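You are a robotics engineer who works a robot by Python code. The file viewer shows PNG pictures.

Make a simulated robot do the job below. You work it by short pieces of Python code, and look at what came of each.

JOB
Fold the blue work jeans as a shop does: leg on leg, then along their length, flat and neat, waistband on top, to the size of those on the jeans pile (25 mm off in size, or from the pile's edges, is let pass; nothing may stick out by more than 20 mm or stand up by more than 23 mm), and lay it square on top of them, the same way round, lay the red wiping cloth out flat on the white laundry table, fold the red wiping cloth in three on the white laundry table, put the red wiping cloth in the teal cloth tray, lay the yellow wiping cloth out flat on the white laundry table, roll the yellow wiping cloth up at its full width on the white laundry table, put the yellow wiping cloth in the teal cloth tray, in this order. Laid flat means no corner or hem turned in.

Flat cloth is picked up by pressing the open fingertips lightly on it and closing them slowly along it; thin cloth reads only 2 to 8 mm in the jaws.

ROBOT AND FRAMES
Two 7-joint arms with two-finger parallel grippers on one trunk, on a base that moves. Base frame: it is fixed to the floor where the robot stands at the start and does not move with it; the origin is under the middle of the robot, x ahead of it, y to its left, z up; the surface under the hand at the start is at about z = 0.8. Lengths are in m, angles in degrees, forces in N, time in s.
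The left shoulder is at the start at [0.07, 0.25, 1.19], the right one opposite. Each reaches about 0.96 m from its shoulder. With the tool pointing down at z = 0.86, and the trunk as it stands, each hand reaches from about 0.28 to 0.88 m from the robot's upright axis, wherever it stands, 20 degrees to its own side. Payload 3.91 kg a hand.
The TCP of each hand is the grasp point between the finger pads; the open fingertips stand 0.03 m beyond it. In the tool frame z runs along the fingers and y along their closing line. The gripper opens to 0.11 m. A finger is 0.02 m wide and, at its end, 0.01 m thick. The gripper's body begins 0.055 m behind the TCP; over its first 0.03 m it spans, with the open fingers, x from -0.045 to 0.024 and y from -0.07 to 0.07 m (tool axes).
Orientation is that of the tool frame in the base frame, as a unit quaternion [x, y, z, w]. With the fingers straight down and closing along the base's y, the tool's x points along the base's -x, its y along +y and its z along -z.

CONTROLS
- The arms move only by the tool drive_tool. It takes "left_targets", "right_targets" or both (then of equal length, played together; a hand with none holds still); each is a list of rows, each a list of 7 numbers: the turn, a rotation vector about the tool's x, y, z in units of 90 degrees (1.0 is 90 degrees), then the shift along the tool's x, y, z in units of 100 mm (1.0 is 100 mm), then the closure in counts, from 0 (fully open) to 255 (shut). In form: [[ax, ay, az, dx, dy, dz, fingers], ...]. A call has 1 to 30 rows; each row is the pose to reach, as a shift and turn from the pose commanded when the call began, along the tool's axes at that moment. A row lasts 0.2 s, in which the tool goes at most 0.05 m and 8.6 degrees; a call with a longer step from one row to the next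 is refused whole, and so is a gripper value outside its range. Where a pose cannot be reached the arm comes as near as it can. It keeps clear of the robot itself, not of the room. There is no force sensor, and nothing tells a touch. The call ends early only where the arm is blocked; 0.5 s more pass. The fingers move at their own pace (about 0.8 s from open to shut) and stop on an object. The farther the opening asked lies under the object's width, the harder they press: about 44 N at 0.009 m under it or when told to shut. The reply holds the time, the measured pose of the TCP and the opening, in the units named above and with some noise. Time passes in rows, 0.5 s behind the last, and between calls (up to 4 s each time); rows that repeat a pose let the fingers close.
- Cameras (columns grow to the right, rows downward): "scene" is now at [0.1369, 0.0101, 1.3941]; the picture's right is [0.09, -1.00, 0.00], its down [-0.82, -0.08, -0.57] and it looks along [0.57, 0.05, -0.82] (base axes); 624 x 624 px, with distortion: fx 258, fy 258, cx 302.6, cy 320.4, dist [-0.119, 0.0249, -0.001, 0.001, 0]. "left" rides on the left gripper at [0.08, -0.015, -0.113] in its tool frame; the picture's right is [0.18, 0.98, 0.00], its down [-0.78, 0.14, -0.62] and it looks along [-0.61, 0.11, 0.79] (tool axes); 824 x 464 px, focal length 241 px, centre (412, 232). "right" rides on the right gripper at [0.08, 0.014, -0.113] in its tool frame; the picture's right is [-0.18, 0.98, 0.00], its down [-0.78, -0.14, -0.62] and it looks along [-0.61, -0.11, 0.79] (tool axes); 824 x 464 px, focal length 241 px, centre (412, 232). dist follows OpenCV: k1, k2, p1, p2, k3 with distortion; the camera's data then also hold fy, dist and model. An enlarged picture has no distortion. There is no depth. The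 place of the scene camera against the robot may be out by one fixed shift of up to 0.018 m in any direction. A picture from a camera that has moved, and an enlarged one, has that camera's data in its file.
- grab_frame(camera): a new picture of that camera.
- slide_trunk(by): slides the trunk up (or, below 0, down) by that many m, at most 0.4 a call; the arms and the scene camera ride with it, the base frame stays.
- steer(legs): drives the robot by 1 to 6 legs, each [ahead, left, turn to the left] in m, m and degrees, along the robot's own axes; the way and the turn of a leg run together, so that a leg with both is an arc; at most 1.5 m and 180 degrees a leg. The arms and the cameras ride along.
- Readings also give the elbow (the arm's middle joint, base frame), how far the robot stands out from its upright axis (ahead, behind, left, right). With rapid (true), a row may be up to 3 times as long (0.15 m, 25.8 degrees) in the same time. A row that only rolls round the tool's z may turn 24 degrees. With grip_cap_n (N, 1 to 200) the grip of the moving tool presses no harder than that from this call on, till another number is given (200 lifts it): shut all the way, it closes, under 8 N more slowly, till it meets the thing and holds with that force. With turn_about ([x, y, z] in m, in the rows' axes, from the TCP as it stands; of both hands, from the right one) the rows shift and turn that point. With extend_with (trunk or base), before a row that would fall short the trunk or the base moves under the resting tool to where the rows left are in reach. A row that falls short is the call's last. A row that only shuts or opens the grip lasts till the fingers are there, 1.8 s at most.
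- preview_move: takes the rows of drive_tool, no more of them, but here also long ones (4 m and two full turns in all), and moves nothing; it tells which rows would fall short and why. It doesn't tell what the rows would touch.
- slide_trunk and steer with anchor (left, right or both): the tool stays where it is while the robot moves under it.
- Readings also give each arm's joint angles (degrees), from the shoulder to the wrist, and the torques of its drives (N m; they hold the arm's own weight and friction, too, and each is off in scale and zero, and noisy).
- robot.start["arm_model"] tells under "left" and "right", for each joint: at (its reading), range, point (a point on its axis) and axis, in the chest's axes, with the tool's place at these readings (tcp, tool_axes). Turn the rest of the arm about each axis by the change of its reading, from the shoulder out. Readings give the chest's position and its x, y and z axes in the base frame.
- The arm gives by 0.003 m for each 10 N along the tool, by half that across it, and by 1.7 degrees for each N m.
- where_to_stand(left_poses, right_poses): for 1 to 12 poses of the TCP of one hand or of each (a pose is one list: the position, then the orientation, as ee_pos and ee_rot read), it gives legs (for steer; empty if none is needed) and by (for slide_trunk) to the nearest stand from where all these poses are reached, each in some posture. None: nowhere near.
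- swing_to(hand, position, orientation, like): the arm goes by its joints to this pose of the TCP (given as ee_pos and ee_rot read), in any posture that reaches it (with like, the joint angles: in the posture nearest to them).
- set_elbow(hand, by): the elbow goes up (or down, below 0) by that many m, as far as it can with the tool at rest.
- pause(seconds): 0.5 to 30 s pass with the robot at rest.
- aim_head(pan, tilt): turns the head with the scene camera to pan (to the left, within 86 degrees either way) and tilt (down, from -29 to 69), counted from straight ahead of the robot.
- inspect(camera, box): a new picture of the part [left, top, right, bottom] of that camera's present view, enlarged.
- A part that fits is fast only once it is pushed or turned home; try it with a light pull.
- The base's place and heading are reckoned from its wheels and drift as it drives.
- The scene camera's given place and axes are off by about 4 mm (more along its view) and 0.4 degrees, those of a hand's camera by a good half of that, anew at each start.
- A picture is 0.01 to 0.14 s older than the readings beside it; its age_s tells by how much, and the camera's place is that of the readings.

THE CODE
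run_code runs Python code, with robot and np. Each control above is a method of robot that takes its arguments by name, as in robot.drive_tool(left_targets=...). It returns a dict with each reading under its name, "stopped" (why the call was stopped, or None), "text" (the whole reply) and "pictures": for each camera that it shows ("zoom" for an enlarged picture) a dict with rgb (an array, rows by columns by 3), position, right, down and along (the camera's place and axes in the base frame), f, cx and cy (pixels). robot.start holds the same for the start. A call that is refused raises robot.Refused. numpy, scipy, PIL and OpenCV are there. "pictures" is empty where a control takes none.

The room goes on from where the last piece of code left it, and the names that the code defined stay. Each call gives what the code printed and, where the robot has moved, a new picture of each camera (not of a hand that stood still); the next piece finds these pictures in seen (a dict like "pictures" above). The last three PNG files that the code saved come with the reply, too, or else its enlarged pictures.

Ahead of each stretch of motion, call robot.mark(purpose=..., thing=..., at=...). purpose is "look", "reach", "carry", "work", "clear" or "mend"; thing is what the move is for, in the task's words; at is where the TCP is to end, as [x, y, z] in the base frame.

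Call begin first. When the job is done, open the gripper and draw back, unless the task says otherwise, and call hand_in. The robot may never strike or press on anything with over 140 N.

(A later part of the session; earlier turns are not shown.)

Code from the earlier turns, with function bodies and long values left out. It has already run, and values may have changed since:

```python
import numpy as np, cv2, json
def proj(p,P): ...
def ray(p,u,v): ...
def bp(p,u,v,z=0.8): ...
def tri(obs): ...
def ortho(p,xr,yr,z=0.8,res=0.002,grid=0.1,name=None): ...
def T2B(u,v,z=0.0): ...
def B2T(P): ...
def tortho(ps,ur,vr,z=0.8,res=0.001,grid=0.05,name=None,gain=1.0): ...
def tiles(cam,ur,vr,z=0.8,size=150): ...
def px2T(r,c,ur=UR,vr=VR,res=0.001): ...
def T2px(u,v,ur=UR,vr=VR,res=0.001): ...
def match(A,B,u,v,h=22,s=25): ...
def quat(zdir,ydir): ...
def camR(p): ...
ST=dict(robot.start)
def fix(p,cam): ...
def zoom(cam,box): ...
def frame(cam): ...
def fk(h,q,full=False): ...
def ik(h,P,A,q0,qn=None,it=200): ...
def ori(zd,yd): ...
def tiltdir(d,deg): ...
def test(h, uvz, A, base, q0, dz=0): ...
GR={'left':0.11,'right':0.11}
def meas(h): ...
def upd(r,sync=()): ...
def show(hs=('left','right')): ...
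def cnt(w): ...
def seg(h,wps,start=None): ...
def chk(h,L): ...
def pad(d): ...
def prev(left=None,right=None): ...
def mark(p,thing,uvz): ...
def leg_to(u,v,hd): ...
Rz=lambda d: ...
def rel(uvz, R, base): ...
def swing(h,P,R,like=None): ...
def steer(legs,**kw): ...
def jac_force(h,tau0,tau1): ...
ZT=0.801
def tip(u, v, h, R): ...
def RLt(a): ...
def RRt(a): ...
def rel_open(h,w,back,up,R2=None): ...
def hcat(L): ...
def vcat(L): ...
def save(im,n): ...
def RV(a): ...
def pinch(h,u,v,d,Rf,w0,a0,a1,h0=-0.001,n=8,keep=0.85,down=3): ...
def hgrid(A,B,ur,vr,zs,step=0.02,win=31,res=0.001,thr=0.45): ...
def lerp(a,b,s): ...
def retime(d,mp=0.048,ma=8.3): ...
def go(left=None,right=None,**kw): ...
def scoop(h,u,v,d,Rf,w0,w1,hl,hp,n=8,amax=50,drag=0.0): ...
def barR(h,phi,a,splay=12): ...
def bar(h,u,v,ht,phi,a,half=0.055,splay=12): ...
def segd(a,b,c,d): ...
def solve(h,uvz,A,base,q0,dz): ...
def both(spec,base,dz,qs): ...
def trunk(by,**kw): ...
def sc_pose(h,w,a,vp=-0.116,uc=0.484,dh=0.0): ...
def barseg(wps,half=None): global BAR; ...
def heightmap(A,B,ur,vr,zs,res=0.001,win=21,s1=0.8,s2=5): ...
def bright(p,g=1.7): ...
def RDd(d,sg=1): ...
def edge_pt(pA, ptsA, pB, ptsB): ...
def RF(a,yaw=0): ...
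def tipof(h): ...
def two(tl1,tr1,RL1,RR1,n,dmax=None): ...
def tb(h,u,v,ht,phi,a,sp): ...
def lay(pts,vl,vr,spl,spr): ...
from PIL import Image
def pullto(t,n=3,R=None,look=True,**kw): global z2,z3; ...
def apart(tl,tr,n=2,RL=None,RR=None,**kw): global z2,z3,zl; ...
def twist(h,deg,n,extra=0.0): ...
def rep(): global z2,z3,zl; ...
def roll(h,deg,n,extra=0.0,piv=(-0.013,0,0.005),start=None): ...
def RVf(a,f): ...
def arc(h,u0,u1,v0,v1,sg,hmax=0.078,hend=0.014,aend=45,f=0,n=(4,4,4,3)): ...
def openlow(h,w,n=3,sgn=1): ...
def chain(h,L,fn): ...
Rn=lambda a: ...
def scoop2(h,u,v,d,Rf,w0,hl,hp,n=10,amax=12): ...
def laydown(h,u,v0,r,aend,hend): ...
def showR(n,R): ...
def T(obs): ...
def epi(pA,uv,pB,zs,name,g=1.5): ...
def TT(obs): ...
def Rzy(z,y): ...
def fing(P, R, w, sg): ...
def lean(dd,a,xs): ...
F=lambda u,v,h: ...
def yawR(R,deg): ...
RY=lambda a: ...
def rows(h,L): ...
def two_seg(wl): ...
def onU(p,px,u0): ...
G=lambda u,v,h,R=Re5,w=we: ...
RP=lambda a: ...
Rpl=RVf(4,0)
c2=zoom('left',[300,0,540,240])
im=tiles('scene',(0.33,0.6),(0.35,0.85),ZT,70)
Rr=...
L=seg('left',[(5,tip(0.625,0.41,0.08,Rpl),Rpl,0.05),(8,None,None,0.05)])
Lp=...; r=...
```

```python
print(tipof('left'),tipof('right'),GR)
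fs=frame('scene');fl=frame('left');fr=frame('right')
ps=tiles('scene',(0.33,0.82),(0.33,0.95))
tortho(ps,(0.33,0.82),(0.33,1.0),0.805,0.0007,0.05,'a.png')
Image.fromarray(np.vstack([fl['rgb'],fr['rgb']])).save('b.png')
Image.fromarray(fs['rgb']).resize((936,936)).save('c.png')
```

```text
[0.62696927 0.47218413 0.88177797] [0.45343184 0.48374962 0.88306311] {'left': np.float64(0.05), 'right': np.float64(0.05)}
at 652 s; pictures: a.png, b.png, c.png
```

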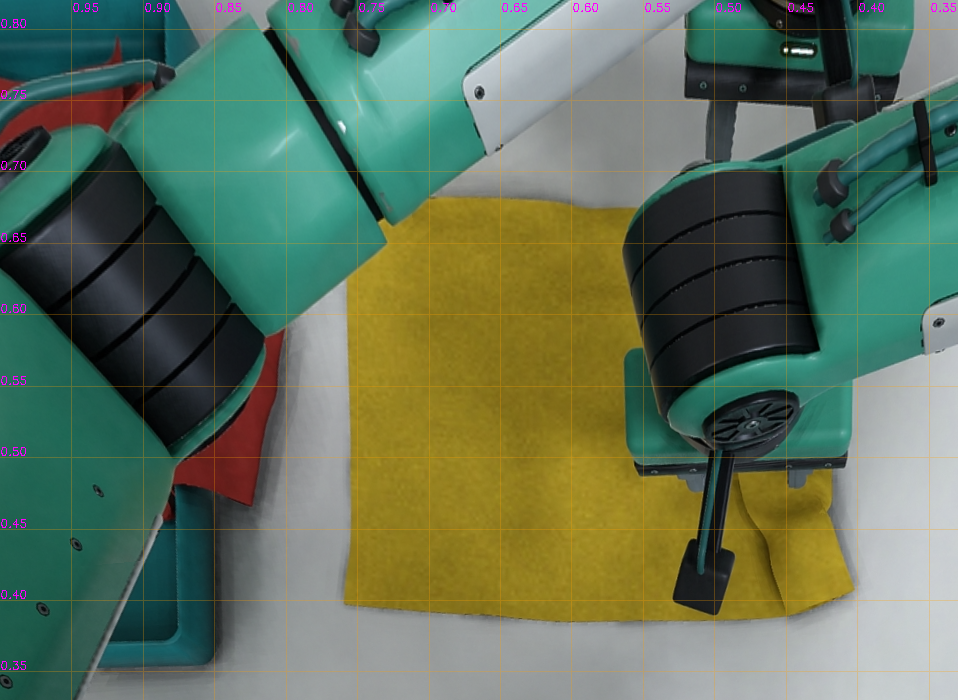

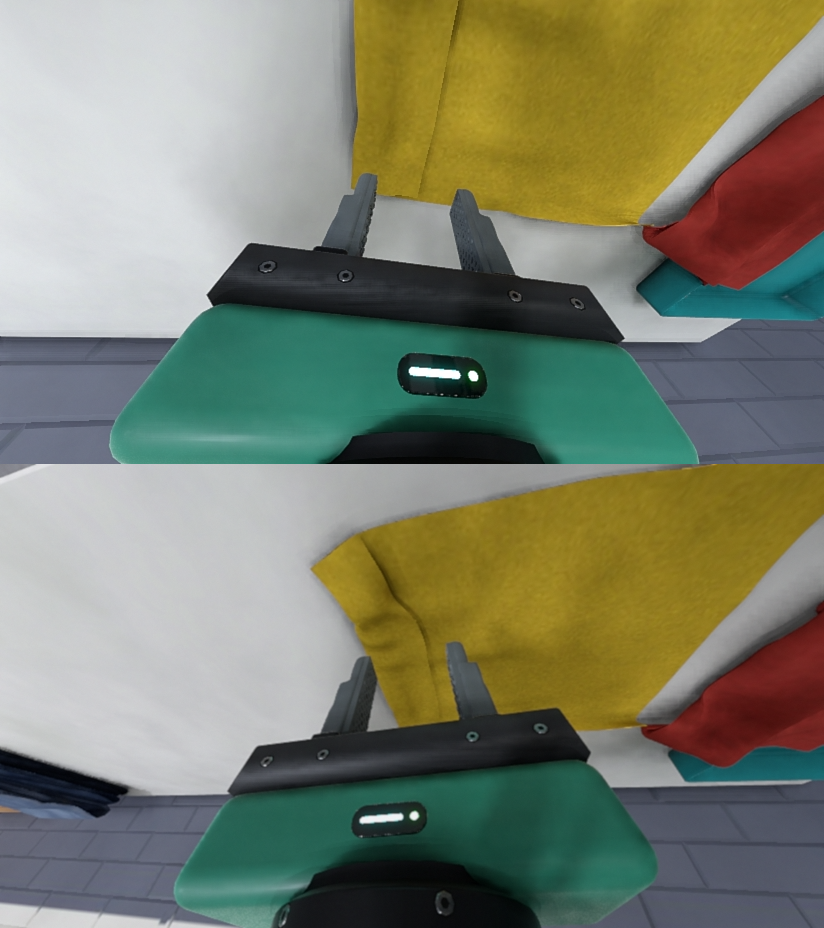

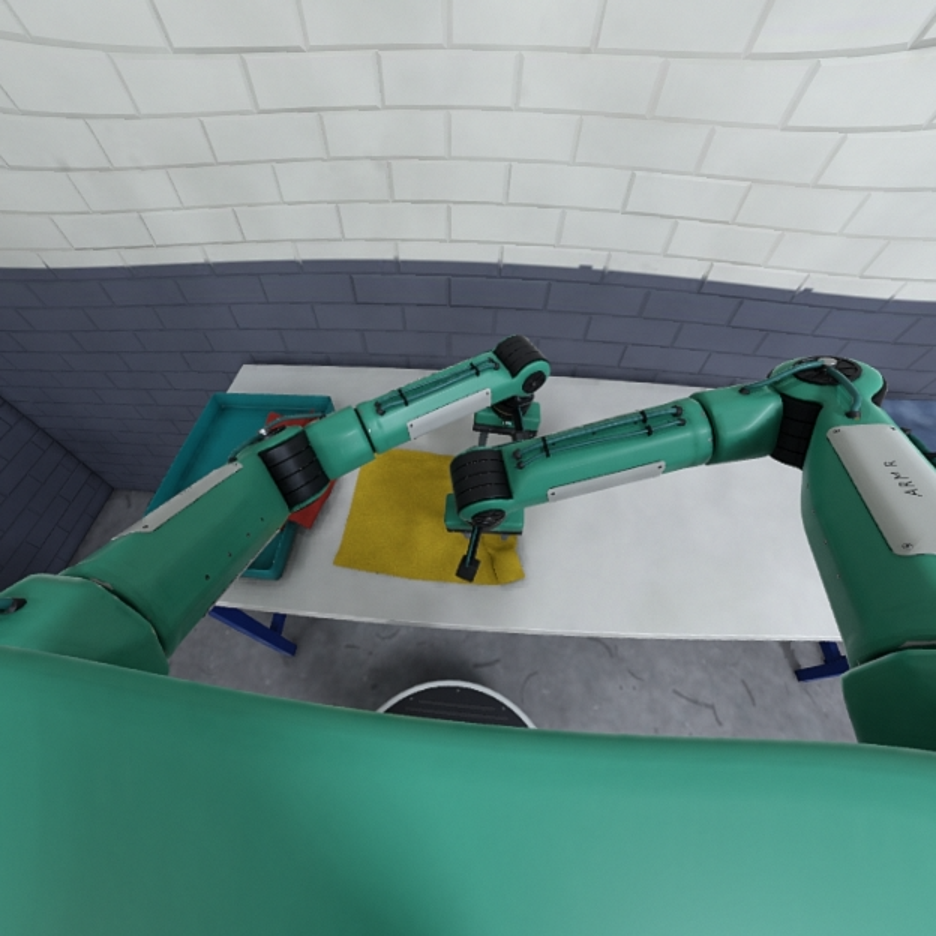

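```python
pl=tiles('left',(0.40,0.70),(0.38,0.55),size=300);pr=tiles('right',(0.36,0.68),(0.38,0.55),size=300)
a=tortho(pl,(0.36,0.70),(0.37,0.56),0.806,0.0004,0.02,None,1.2)
b=tortho(pr,(0.36,0.70),(0.37,0.56),0.806,0.0004,0.02,None,1.2)
Image.fromarray(np.hstack([a,b])).save('a.png')
print(ST.keys())
```

```text
dict_keys(['stopped', 'text', 'time', 'left_ee_pos', 'left_ee_rot', 'left_gripper_width', 'left_joint angles', 'left_joint torques', 'left_elbow', 'right_ee_pos', 'right_ee_rot', 'right_gripper_width', 'right_joint angles', 'right_joint torques', 'right_elbow', 'trunk travel left (down, up)', 'robot x, y, heading', 'stands out', 'chest position', 'chest axes', 'head pan, tilt', 'pictures', 'arm_model', "left joints allow a turn about the tool's z of", "right joints allow a turn about the tool's z of", 'left hand out of reach, approached as far as the arm can', 'right hand out of reach, approached as far as the arm can'])
at 652 s; pictures: a.png
```

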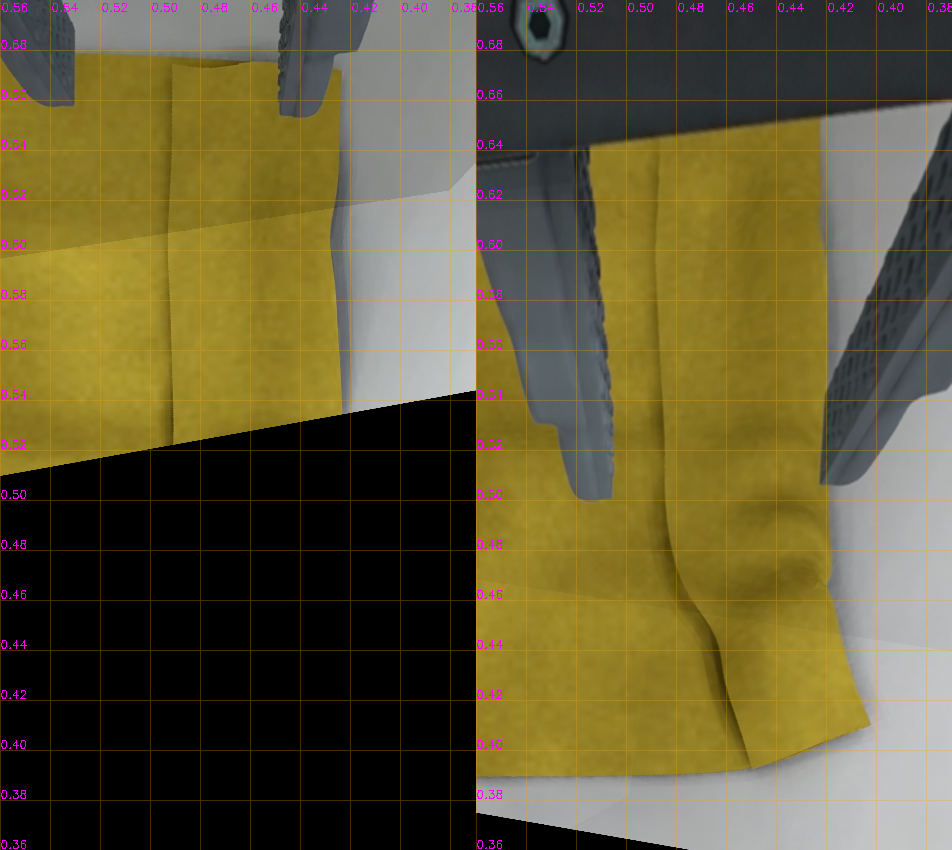

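```python
def ff(n,u,vo,ho,vi,hi,f):
    a=np.degrees(np.arctan2(hi-ho,vi-vo));w=float(np.hypot(hi-ho,vi-vo));R=RVf(a,f)
    return (n,tip(u,(vo+vi)/2,(ho+hi)/2,R),R,w)
def fa(n,u,v,h,a,w,f):
    R=RVf(a,f);return (n,tip(u,v,h,R),R,w)
uL,uR=0.622,0.450
L=seg('left',[ff(4,uL,0.411,0.025,0.505,0.025,0),ff(3,uL,0.413,0.003,0.503,0.003,0),ff(7,uL,0.419,0.003,0.457,0.003,0)])
Rr=seg('right',[ff(4,uR,0.402,0.026,0.492,0.026,12),ff(3,uR,0.404,0.004,0.489,0.004,12),ff(7,uR,0.413,0.004,0.451,0.004,12)])
r=prev(L,Rr)
if 'every row' in r['text']:
    mark('work','yellow wiping cloth',tip(uL,0.438,0.003,RVf(0,0)))
    r=go(L,Rr)
```

```text
{'left': (np.float64(0.0176), np.float64(1.0)), 'right': (np.float64(0.0225), np.float64(1.2))} 14
every row is in reach
t 656.4 stopped None base [0.0546, 0.5058, -6.3] chest z 1.277
left uvz [0.622  0.4367 0.8333] err mm [-0.  -1.3 -0.7] rot err 0.3 w 0.0384 q [53.6, -0.8, -68.3, 61.2, 48.0, -89.1, 55.2] tau [24.62, -5.05, 5.87, 5.73, -0.2, 0.05, 0.09]
right uvz [0.4431 0.4319 0.8333] err mm [-0.6 -0.1 -1. ] rot err 0.4 w 0.0374 q [74.3, 26.6, -115.6, 114.0, 49.1, -69.2, 100.9] tau [19.55, 1.55, 7.09, 2.25, -0.43, -0.24, -0.25]
at 656 s; pictures: scene, right, left
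```

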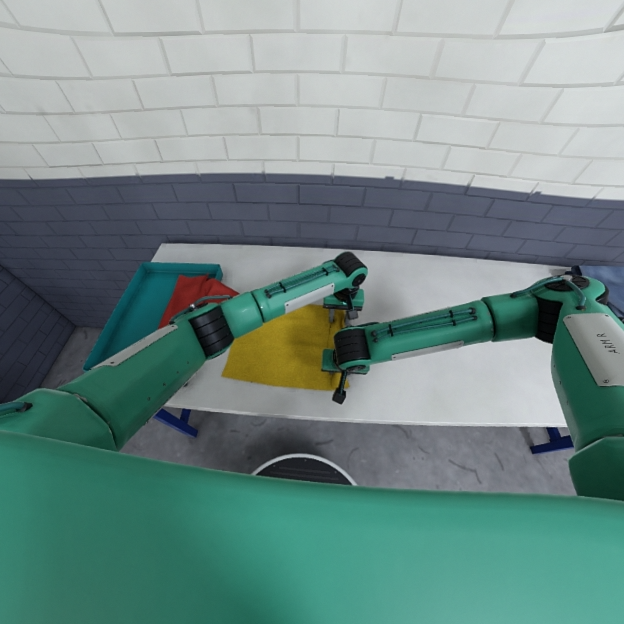

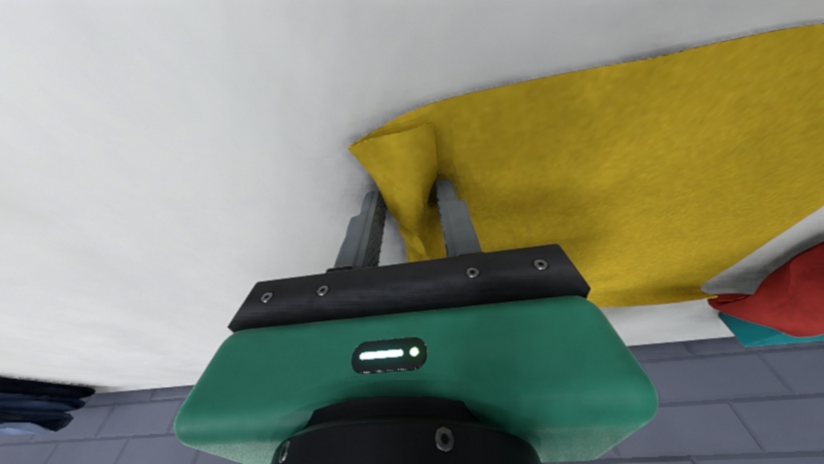

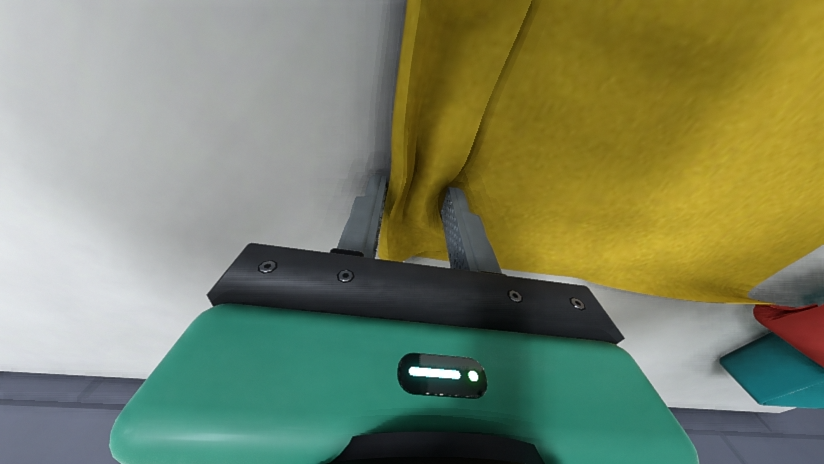

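```python
zl=zoom('left',[280,40,620,300]);zr=zoom('right',[270,80,590,280])
Image.fromarray(bright(zl,1.3) if isinstance(bright(zl,1.3),np.ndarray) else np.array(bright(zl,1.3))).save('a.png')
Image.fromarray(bright(zr,1.3) if isinstance(bright(zr,1.3),np.ndarray) else np.array(bright(zr,1.3))).save('b.png')
ps=tiles('scene',(0.33,0.75),(0.33,0.85))
tortho(ps,(0.33,0.75),(0.33,0.9),0.805,0.0007,0.05,'c.png')
```

```text
at 656 s; pictures: a.png, b.png, c.png
```

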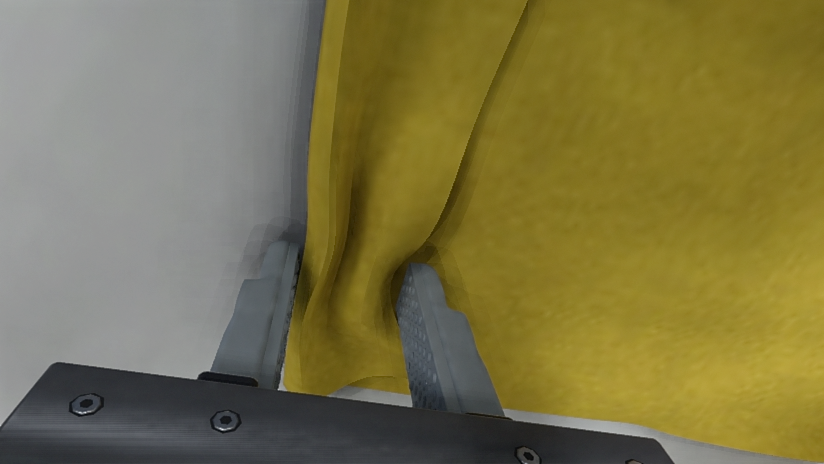

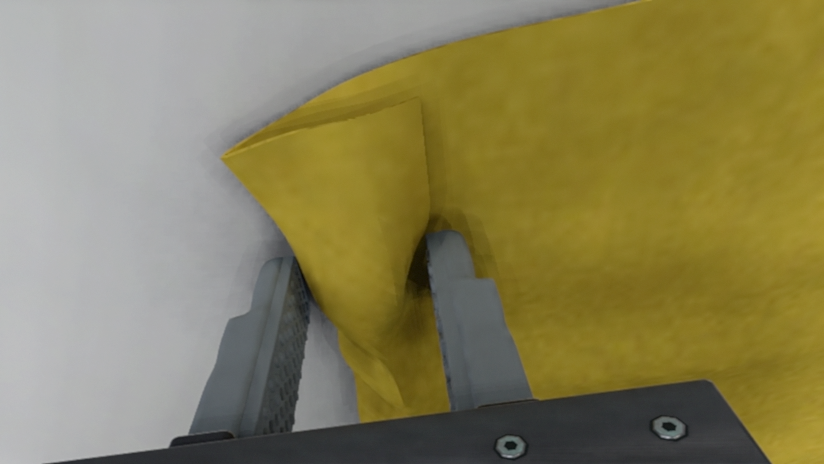

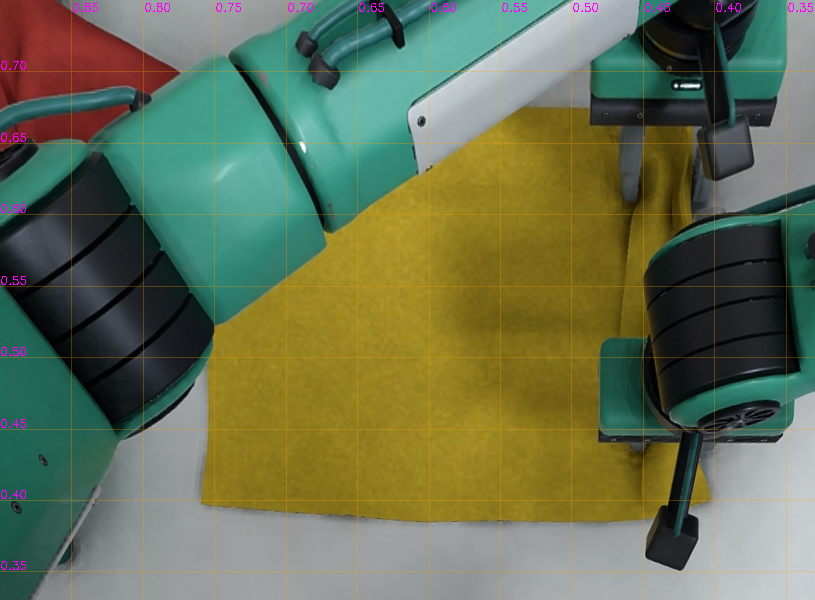

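```python
L=seg('left',[fa(4,uL,0.444,0.005,-10,0.018,0),fa(4,uL,0.448,0.006,-18,0.0,0),(1,None,None,0.0)])
Rr=seg('right',[fa(4,uR,0.439,0.006,-10,0.018,13),fa(4,uR,0.444,0.007,-18,0.0,14),(1,None,None,0.0)])
r=prev(L,Rr)
if 'every row' in r['text']:
    mark('work','yellow wiping cloth',tip(uL,0.448,0.006,RVf(-18,0)))
    r=go(L,Rr)
def two(boxl=[250,30,650,300],boxr=[250,50,610,290],g=1.3):
    zl=zoom('left',boxl);zr=zoom('right',boxr)
    Image.fromarray(np.vstack([np.array(bright(zl,g)),np.array(bright(zr,g))])).save('a.png');return zl,zr
zl,zr=two()
```

```text
{'left': (np.float64(0.0032), np.float64(2.5)), 'right': (np.float64(0.0034), np.float64(2.5))} 9
every row is in reach
t 658.5 stopped None base [0.0546, 0.5058, -6.3] chest z 1.279
left uvz [0.6233 0.4584 0.8351] err mm [ 1.3  1.1 -0.4] rot err 0.1 w 0.0035 q [48.0, 7.8, -61.1, 70.1, 55.4, -78.1, 49.5] tau [23.92, -2.38, 6.21, 6.63, -0.13, 0.34, 0.05]
right uvz [0.4416 0.4555 0.8351] err mm [-1.2  2.5 -0.6] rot err 0.2 w 0.0032 q [75.7, 13.3, -118.1, 107.4, 55.4, -86.4, 102.9] tau [20.16, 0.19, 7.37, 1.36, -0.38, -0.4, -0.17]
at 659 s; pictures: scene, right, left, a.png
```

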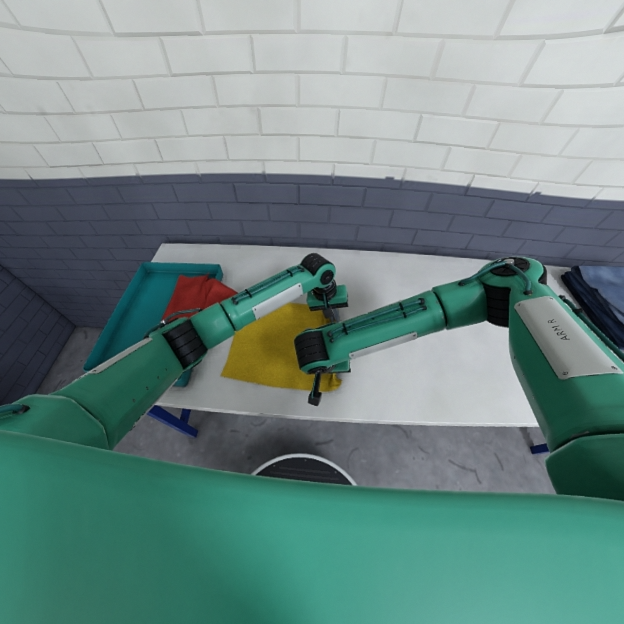

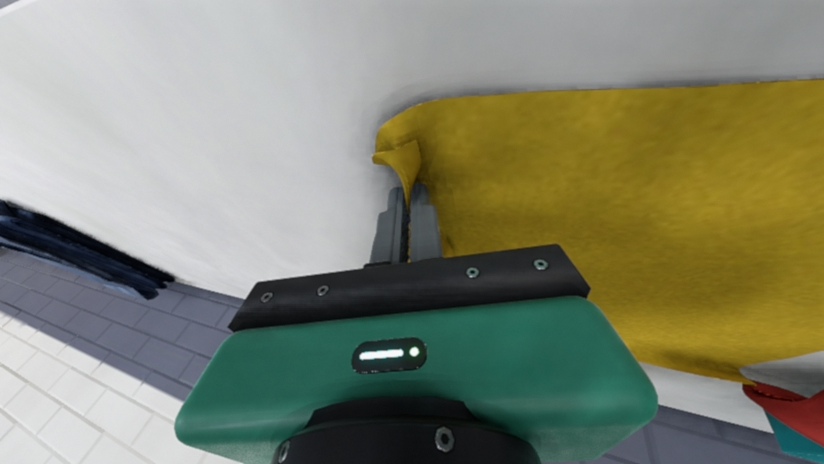

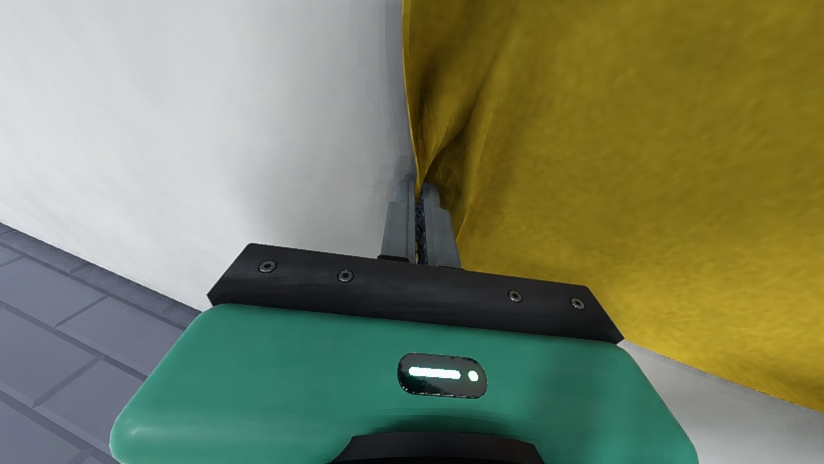

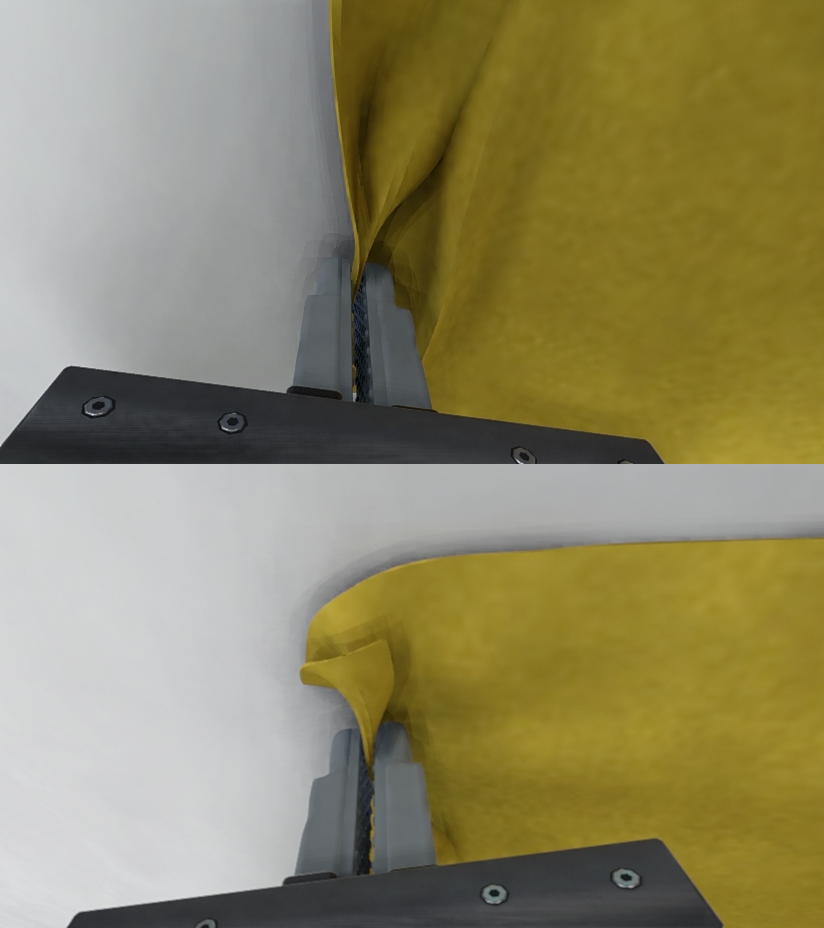

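```python
L=seg('left',[fa(4,uL,0.457,0.024,-26,0.0,0),fa(5,uL,0.488,0.030,-40,0.0,0)])
Rr=seg('right',[fa(4,uR,0.454,0.025,-26,0.0,17),fa(5,uR,0.488,0.030,-40,0.0,20)])
r=prev(L,Rr)
if 'every row' in r['text']:
    mark('work','yellow wiping cloth',tip(uL,0.488,0.03,RVf(-40,0)))
    r=go(L,Rr)
zl,zr=two([230,10,670,300],[230,30,630,290])
ps=tiles('scene',(0.33,0.75),(0.33,0.85))
tortho(ps,(0.33,0.75),(0.33,0.9),0.805,0.0007,0.05,'c.png');
```

```text
{'left': (np.float64(0.0094), np.float64(2.8)), 'right': (np.float64(0.01), np.float64(2.9))} 9
every row is in reach
t 661.4 stopped None base [0.0546, 0.5058, -6.3] chest z 1.279
left uvz [0.6244 0.5069 0.8527] err mm [ 2.4 -0.4 -1.3] rot err 0.3 w 0.0035 q [39.7, 16.7, -49.2, 76.9, 70.4, -69.1, 35.2] tau [22.87, 0.74, 6.21, 6.97, 0.2, 0.62, 0.14]
right uvz [0.4385 0.5083 0.8514] err mm [-1.3  2.2 -1.2] rot err 0.2 w 0.0032 q [75.8, -5.1, -121.9, 94.4, 63.1, -104.8, 101.6] tau [21.33, -1.69, 7.33, 0.15, -0.32, -0.88, -0.23]
at 661 s; pictures: scene, right, left, a.png, c.png
```

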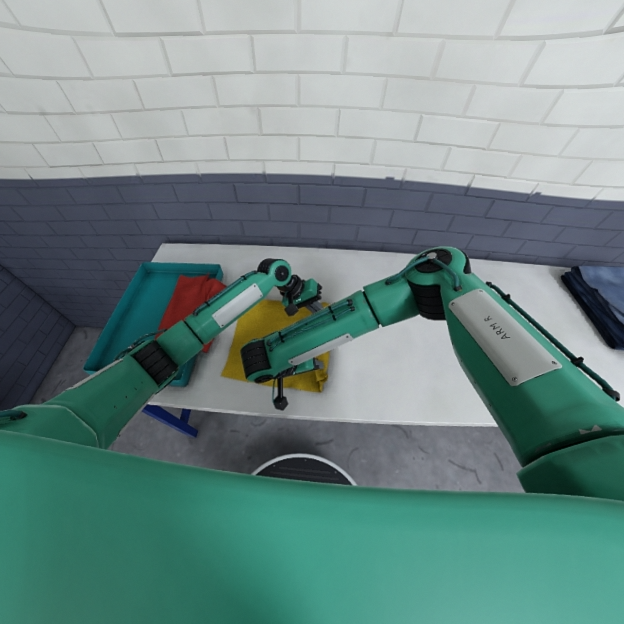

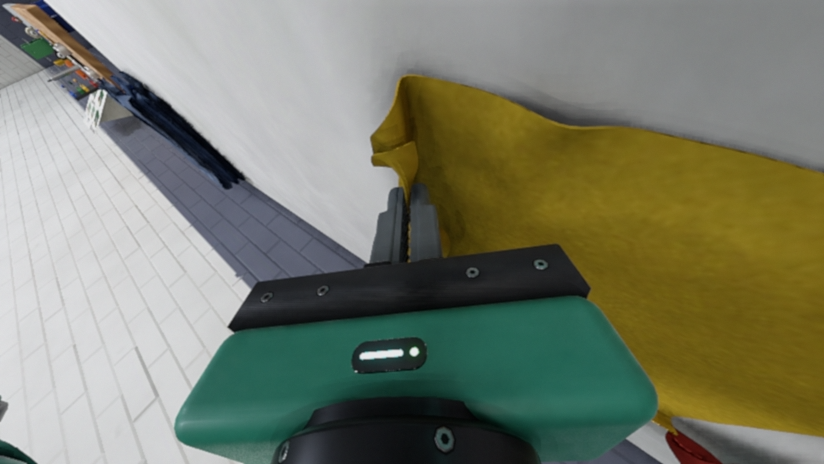

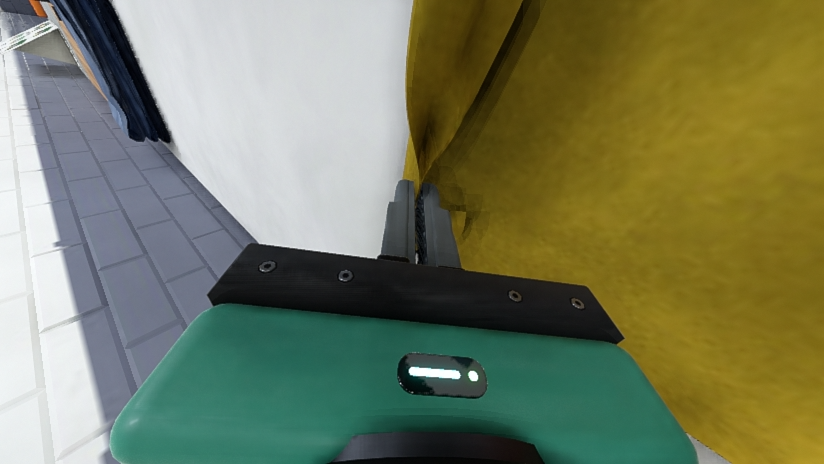

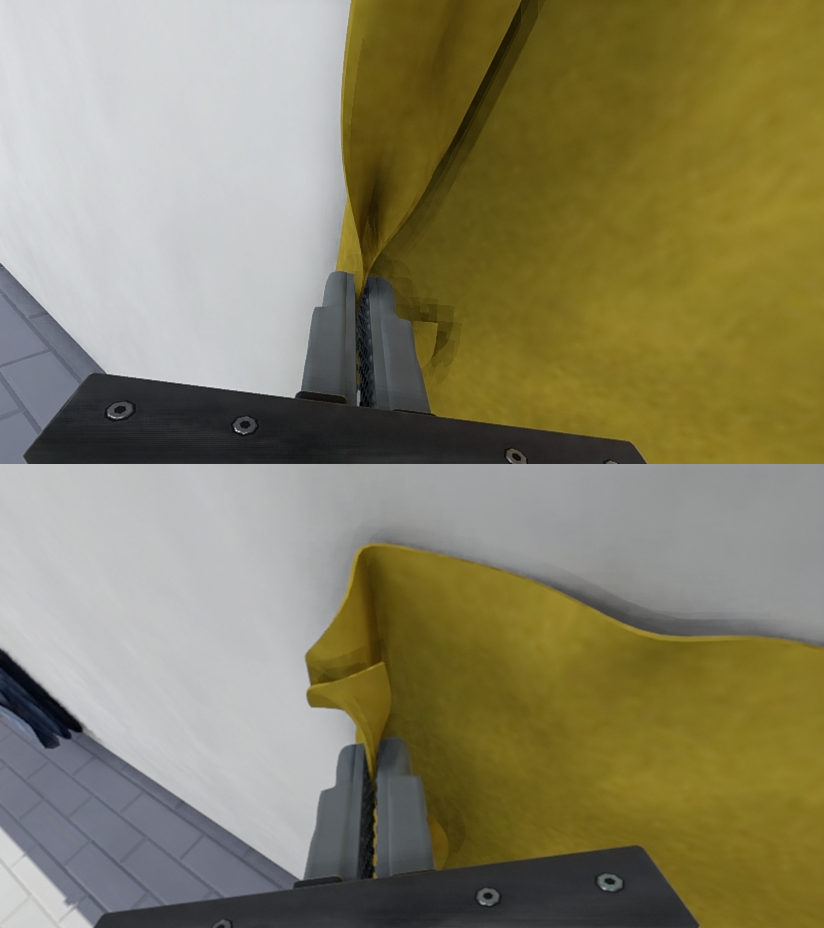

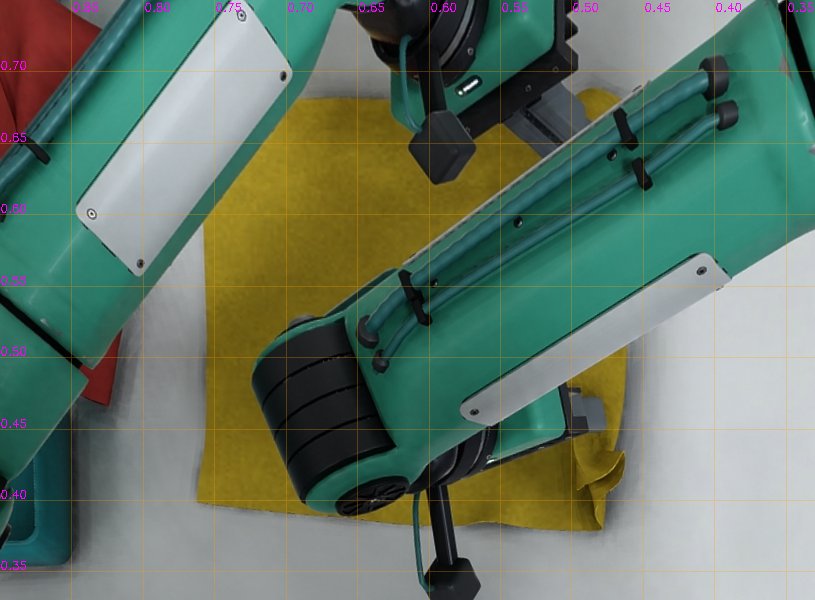

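```python
for (x,y) in [(520,5),(470,120),(415,205),(385,245)]:
    print('edge',(x,y),[np.round(B2T(bp(zl,x,y,ZT+h)),3) for h in (0.005,0.015,0.025)])
for (x,y) in [(352,5),(345,120),(350,200)]:
    print('ridge',(x,y),[np.round(B2T(bp(zl,x,y,ZT+h)),3) for h in (0.025,0.035,0.045)])
zs=zoom('scene',[295,360,345,405]);Image.fromarray(np.array(bright(zs,1.3))).save('b.png')
zr=zoom('right',[320,50,520,200]);Image.fromarray(np.array(bright(zr,1.3))).save('a.png')
```

```text
edge (520, 5) [array([0.525, 0.508, 0.806]), array([0.526, 0.513, 0.816]), array([0.527, 0.517, 0.826])]
edge (470, 120) [array([0.554, 0.504, 0.806]), array([0.554, 0.509, 0.816]), array([0.553, 0.513, 0.826])]
edge (415, 205) [array([0.587, 0.493, 0.806]), array([0.584, 0.498, 0.816]), array([0.581, 0.503, 0.826])]
edge (385, 245) [array([0.607, 0.483, 0.806]), array([0.603, 0.489, 0.816]), array([0.599, 0.495, 0.826])]
ridge (352, 5) [array([0.532, 0.463, 0.826]), array([0.533, 0.472, 0.836]), array([0.534, 0.48 , 0.846])]
ridge (345, 120) [array([0.563, 0.467, 0.826]), array([0.561, 0.475, 0.836]), array([0.56 , 0.483, 0.846])]
ridge (350, 200) [array([0.588, 0.475, 0.826]), array([0.585, 0.483, 0.836]), array([0.581, 0.49 , 0.846])]
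at 661 s; pictures: b.png, a.png
```

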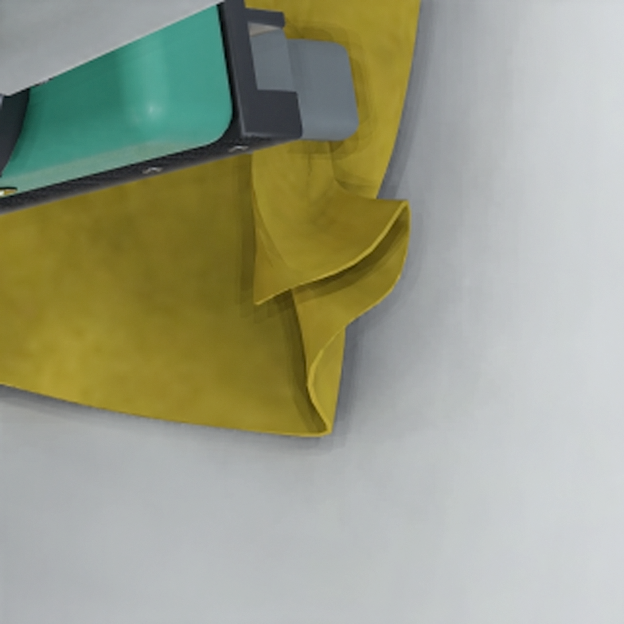

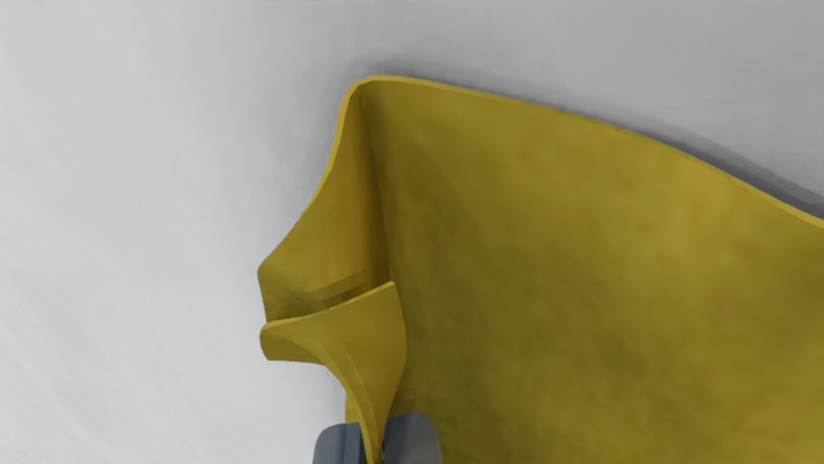

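```python
uL,uR=0.627,0.445
L=seg('left',[fa(6,uL,0.512,0.036,-52,0.0,0)])
Rr=seg('right',[fa(6,uR,0.512,0.036,-48,0.0,23)])
r=prev(L,Rr)
if 'every row' in r['text']:
    mark('work','yellow wiping cloth',tip(uL,0.512,0.036,RVf(-52,0)))
    r=go(L,Rr)
zl,zr=two([230,10,670,300],[230,30,630,290])
ps=tiles('scene',(0.33,0.75),(0.33,0.85))
tortho(ps,(0.33,0.75),(0.33,0.9),0.805,0.0007,0.05,'c.png');
```

```text
{'left': (np.float64(0.0048), np.float64(2.0)), 'right': (np.float64(0.0046), np.float64(1.4))} 6
every row is in reach
t 663.1 stopped None base [0.0546, 0.5058, -6.3] chest z 1.2785
left uvz [0.6268 0.5364 0.8541] err mm [-0.2  0.7 -1.4] rot err 0.5 w 0.0035 q [35.3, 18.7, -42.2, 74.9, 82.2, -67.1, 22.8] tau [23.76, 2.45, 7.47, 7.38, 0.13, 1.27, 0.08]
right uvz [0.4334 0.5341 0.8544] err mm [ 0.1  1.6 -1.1] rot err 0.2 w 0.0032 q [74.4, -12.1, -124.1, 87.9, 64.3, -111.2, 99.7] tau [18.31, -3.12, 7.12, 1.64, 0.26, -0.74, -0.12]
at 663 s; pictures: scene, right, left, a.png, c.png
```

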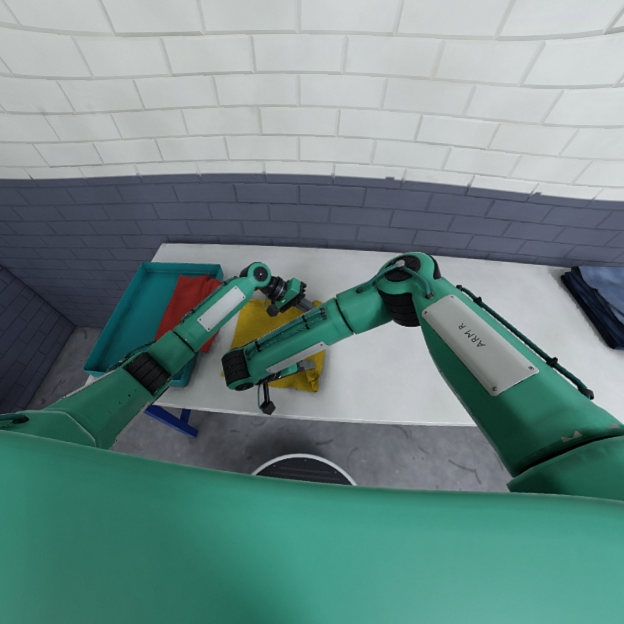

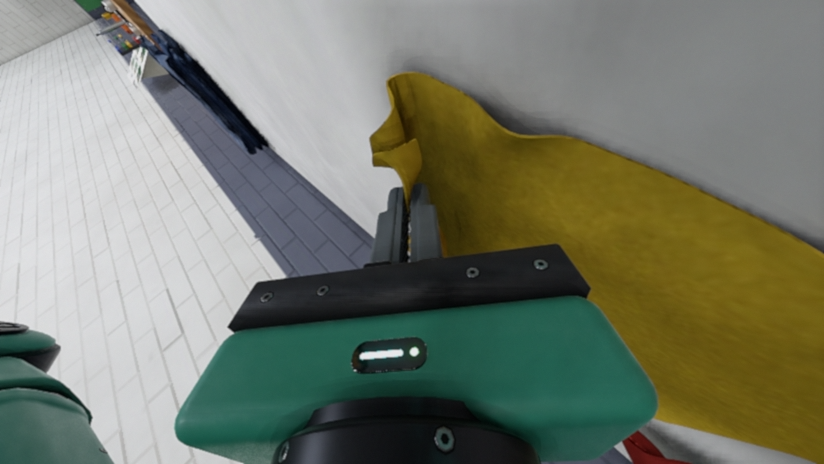

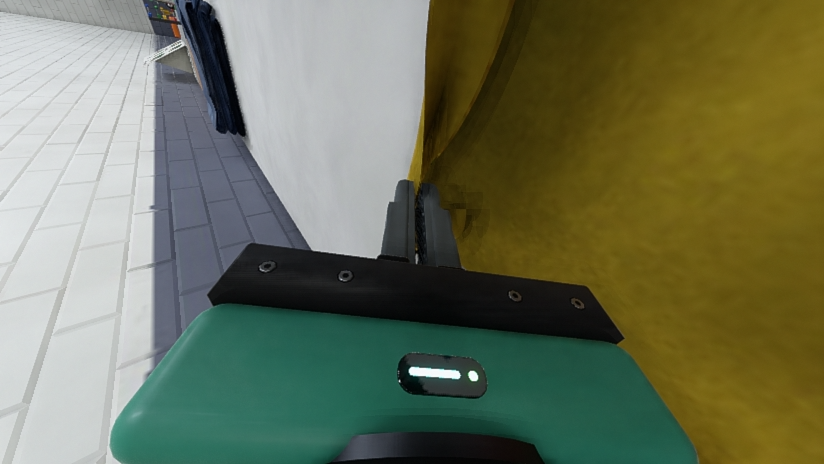

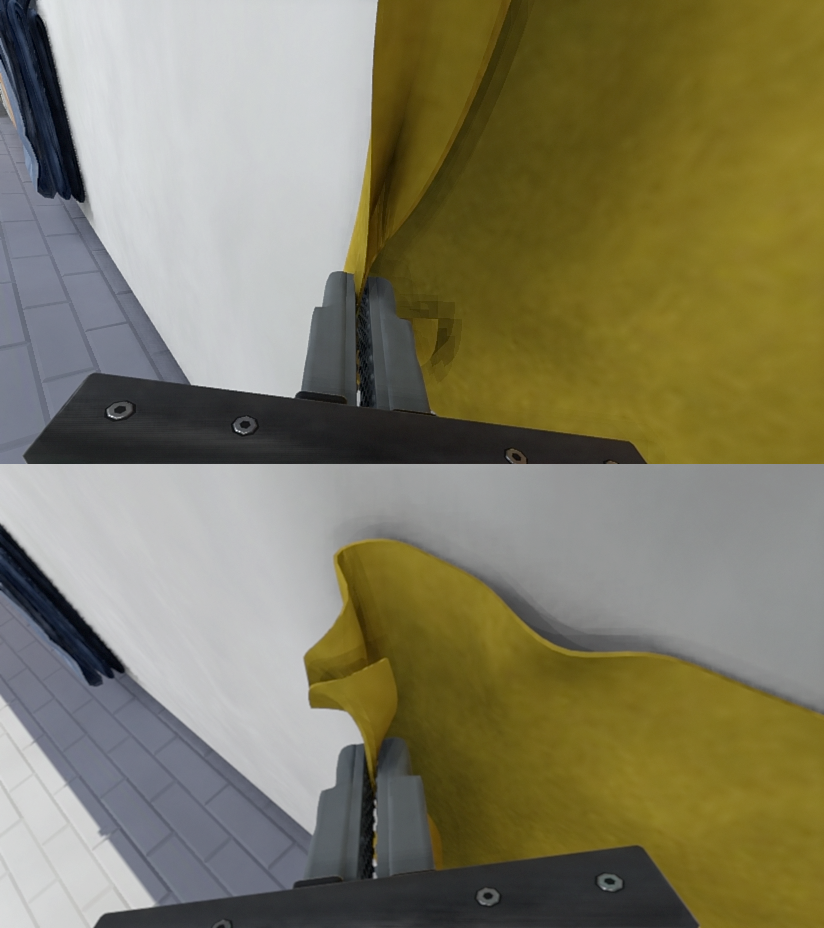

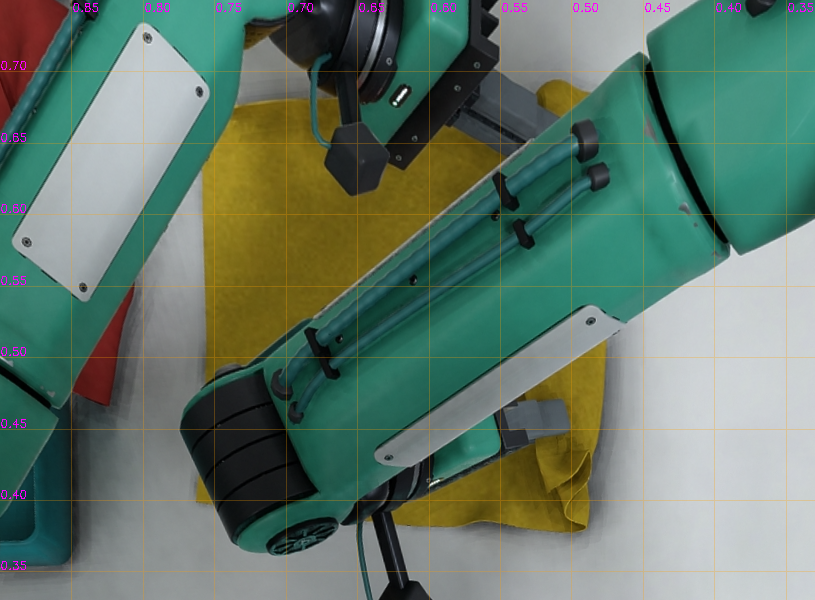

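```python
for (x,y) in [(510,3),(480,90),(440,175),(385,250)]:
    print('edge',(x,y),[np.round(B2T(bp(zl,x,y,ZT+h)),3) for h in (0.005,0.015,0.025)])
for (x,y) in [(377,5),(372,120),(368,220)]:
    print('ridge',(x,y),[np.round(B2T(bp(zl,x,y,ZT+h)),3) for h in (0.035,0.045,0.055)])
print(B2T(zl['position']),B2T(zr['position']))
z1=zoom('left',[340,0,580,200]);Image.fromarray(np.array(bright(z1,1.6))).save('a.png')
zs=zoom('scene',[285,355,335,400]);Image.fromarray(np.array(bright(zs,1.3))).save('b.png')
zs2=zoom('scene',[290,285,340,330]);Image.fromarray(np.array(bright(zs2,1.3))).save('c.png')
```

```text
edge (510, 3) [array([0.527, 0.523, 0.806]), array([0.529, 0.53 , 0.816]), array([0.531, 0.537, 0.826])]
edge (480, 90) [array([0.549, 0.522, 0.806]), array([0.549, 0.529, 0.816]), array([0.549, 0.537, 0.826])]
edge (440, 175) [array([0.577, 0.516, 0.806]), array([0.575, 0.524, 0.816]), array([0.572, 0.532, 0.826])]
edge (385, 250) [array([0.615, 0.497, 0.806]), array([0.61 , 0.507, 0.816]), array([0.605, 0.516, 0.826])]
ridge (377, 5) [array([0.535, 0.499, 0.836]), array([0.536, 0.511, 0.846]), array([0.537, 0.523, 0.856])]
ridge (372, 120) [array([0.563, 0.506, 0.836]), array([0.561, 0.517, 0.846]), array([0.56 , 0.528, 0.856])]
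ridge (368, 220) [array([0.593, 0.513, 0.836]), array([0.589, 0.524, 0.846]), array([0.584, 0.534, 0.856])]
[0.54853297 0.61642307 0.93453015] [0.31400675 0.59750308 0.89294467]
at 663 s; pictures: a.png, b.png, c.png
```

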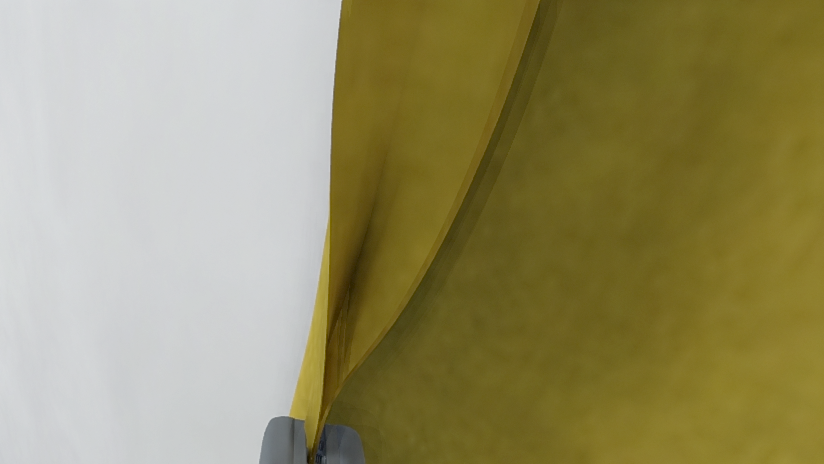

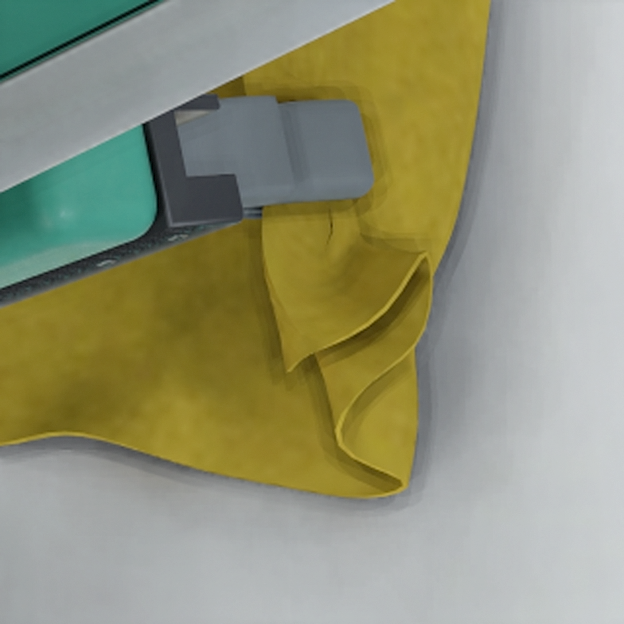

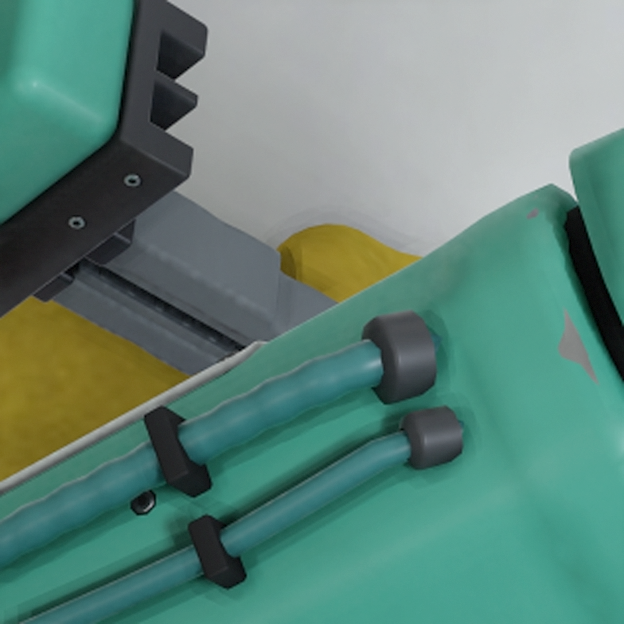

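```python
L=seg('left',[fa(3,uL,0.518,0.024,-52,0.0,0),fa(4,uL,0.545,0.021,-50,0.0,0),fa(3,uL,0.551,0.013,-47,0.0,0)])
Rr=seg('right',[fa(3,uR,0.518,0.024,-47,0.0,23),fa(4,uR,0.545,0.021,-44,0.0,23),fa(3,uR,0.551,0.014,-42,0.0,23)])
r=prev(L,Rr)
if 'every row' in r['text']:
    mark('work','yellow wiping cloth',tip(uL,0.551,0.013,RVf(-47,0)))
    r=go(L,Rr)
    zl,zr=two([230,10,670,300],[230,30,630,290],1.5)
    ps=tiles('scene',(0.33,0.75),(0.33,0.85))
    tortho(ps,(0.33,0.75),(0.33,0.9),0.805,0.0007,0.05,'c.png');
```

```text
{'left': (np.float64(0.0081), np.float64(1.0)), 'right': (np.float64(0.0079), np.float64(0.8))} 10
every row is in reach
t 665.6 stopped None base [0.0546, 0.5058, -6.3] chest z 1.278
left uvz [0.6273 0.573  0.832 ] err mm [ 0.3  0.1 -2.5] rot err 0.3 w 0.0035 q [35.5, 22.0, -43.8, 74.5, 81.1, -67.6, 22.3] tau [23.48, 4.49, 7.08, 6.78, 0.0, 1.28, 0.1]
right uvz [0.4322 0.5717 0.8355] err mm [-1.1  2.2 -0. ] rot err 0.4 w 0.0032 q [72.4, -14.8, -123.2, 83.4, 62.4, -106.6, 99.6] tau [17.75, -4.96, 7.62, 1.48, 0.18, -0.73, -0.2]
at 666 s; pictures: scene, right, left, a.png, c.png
```

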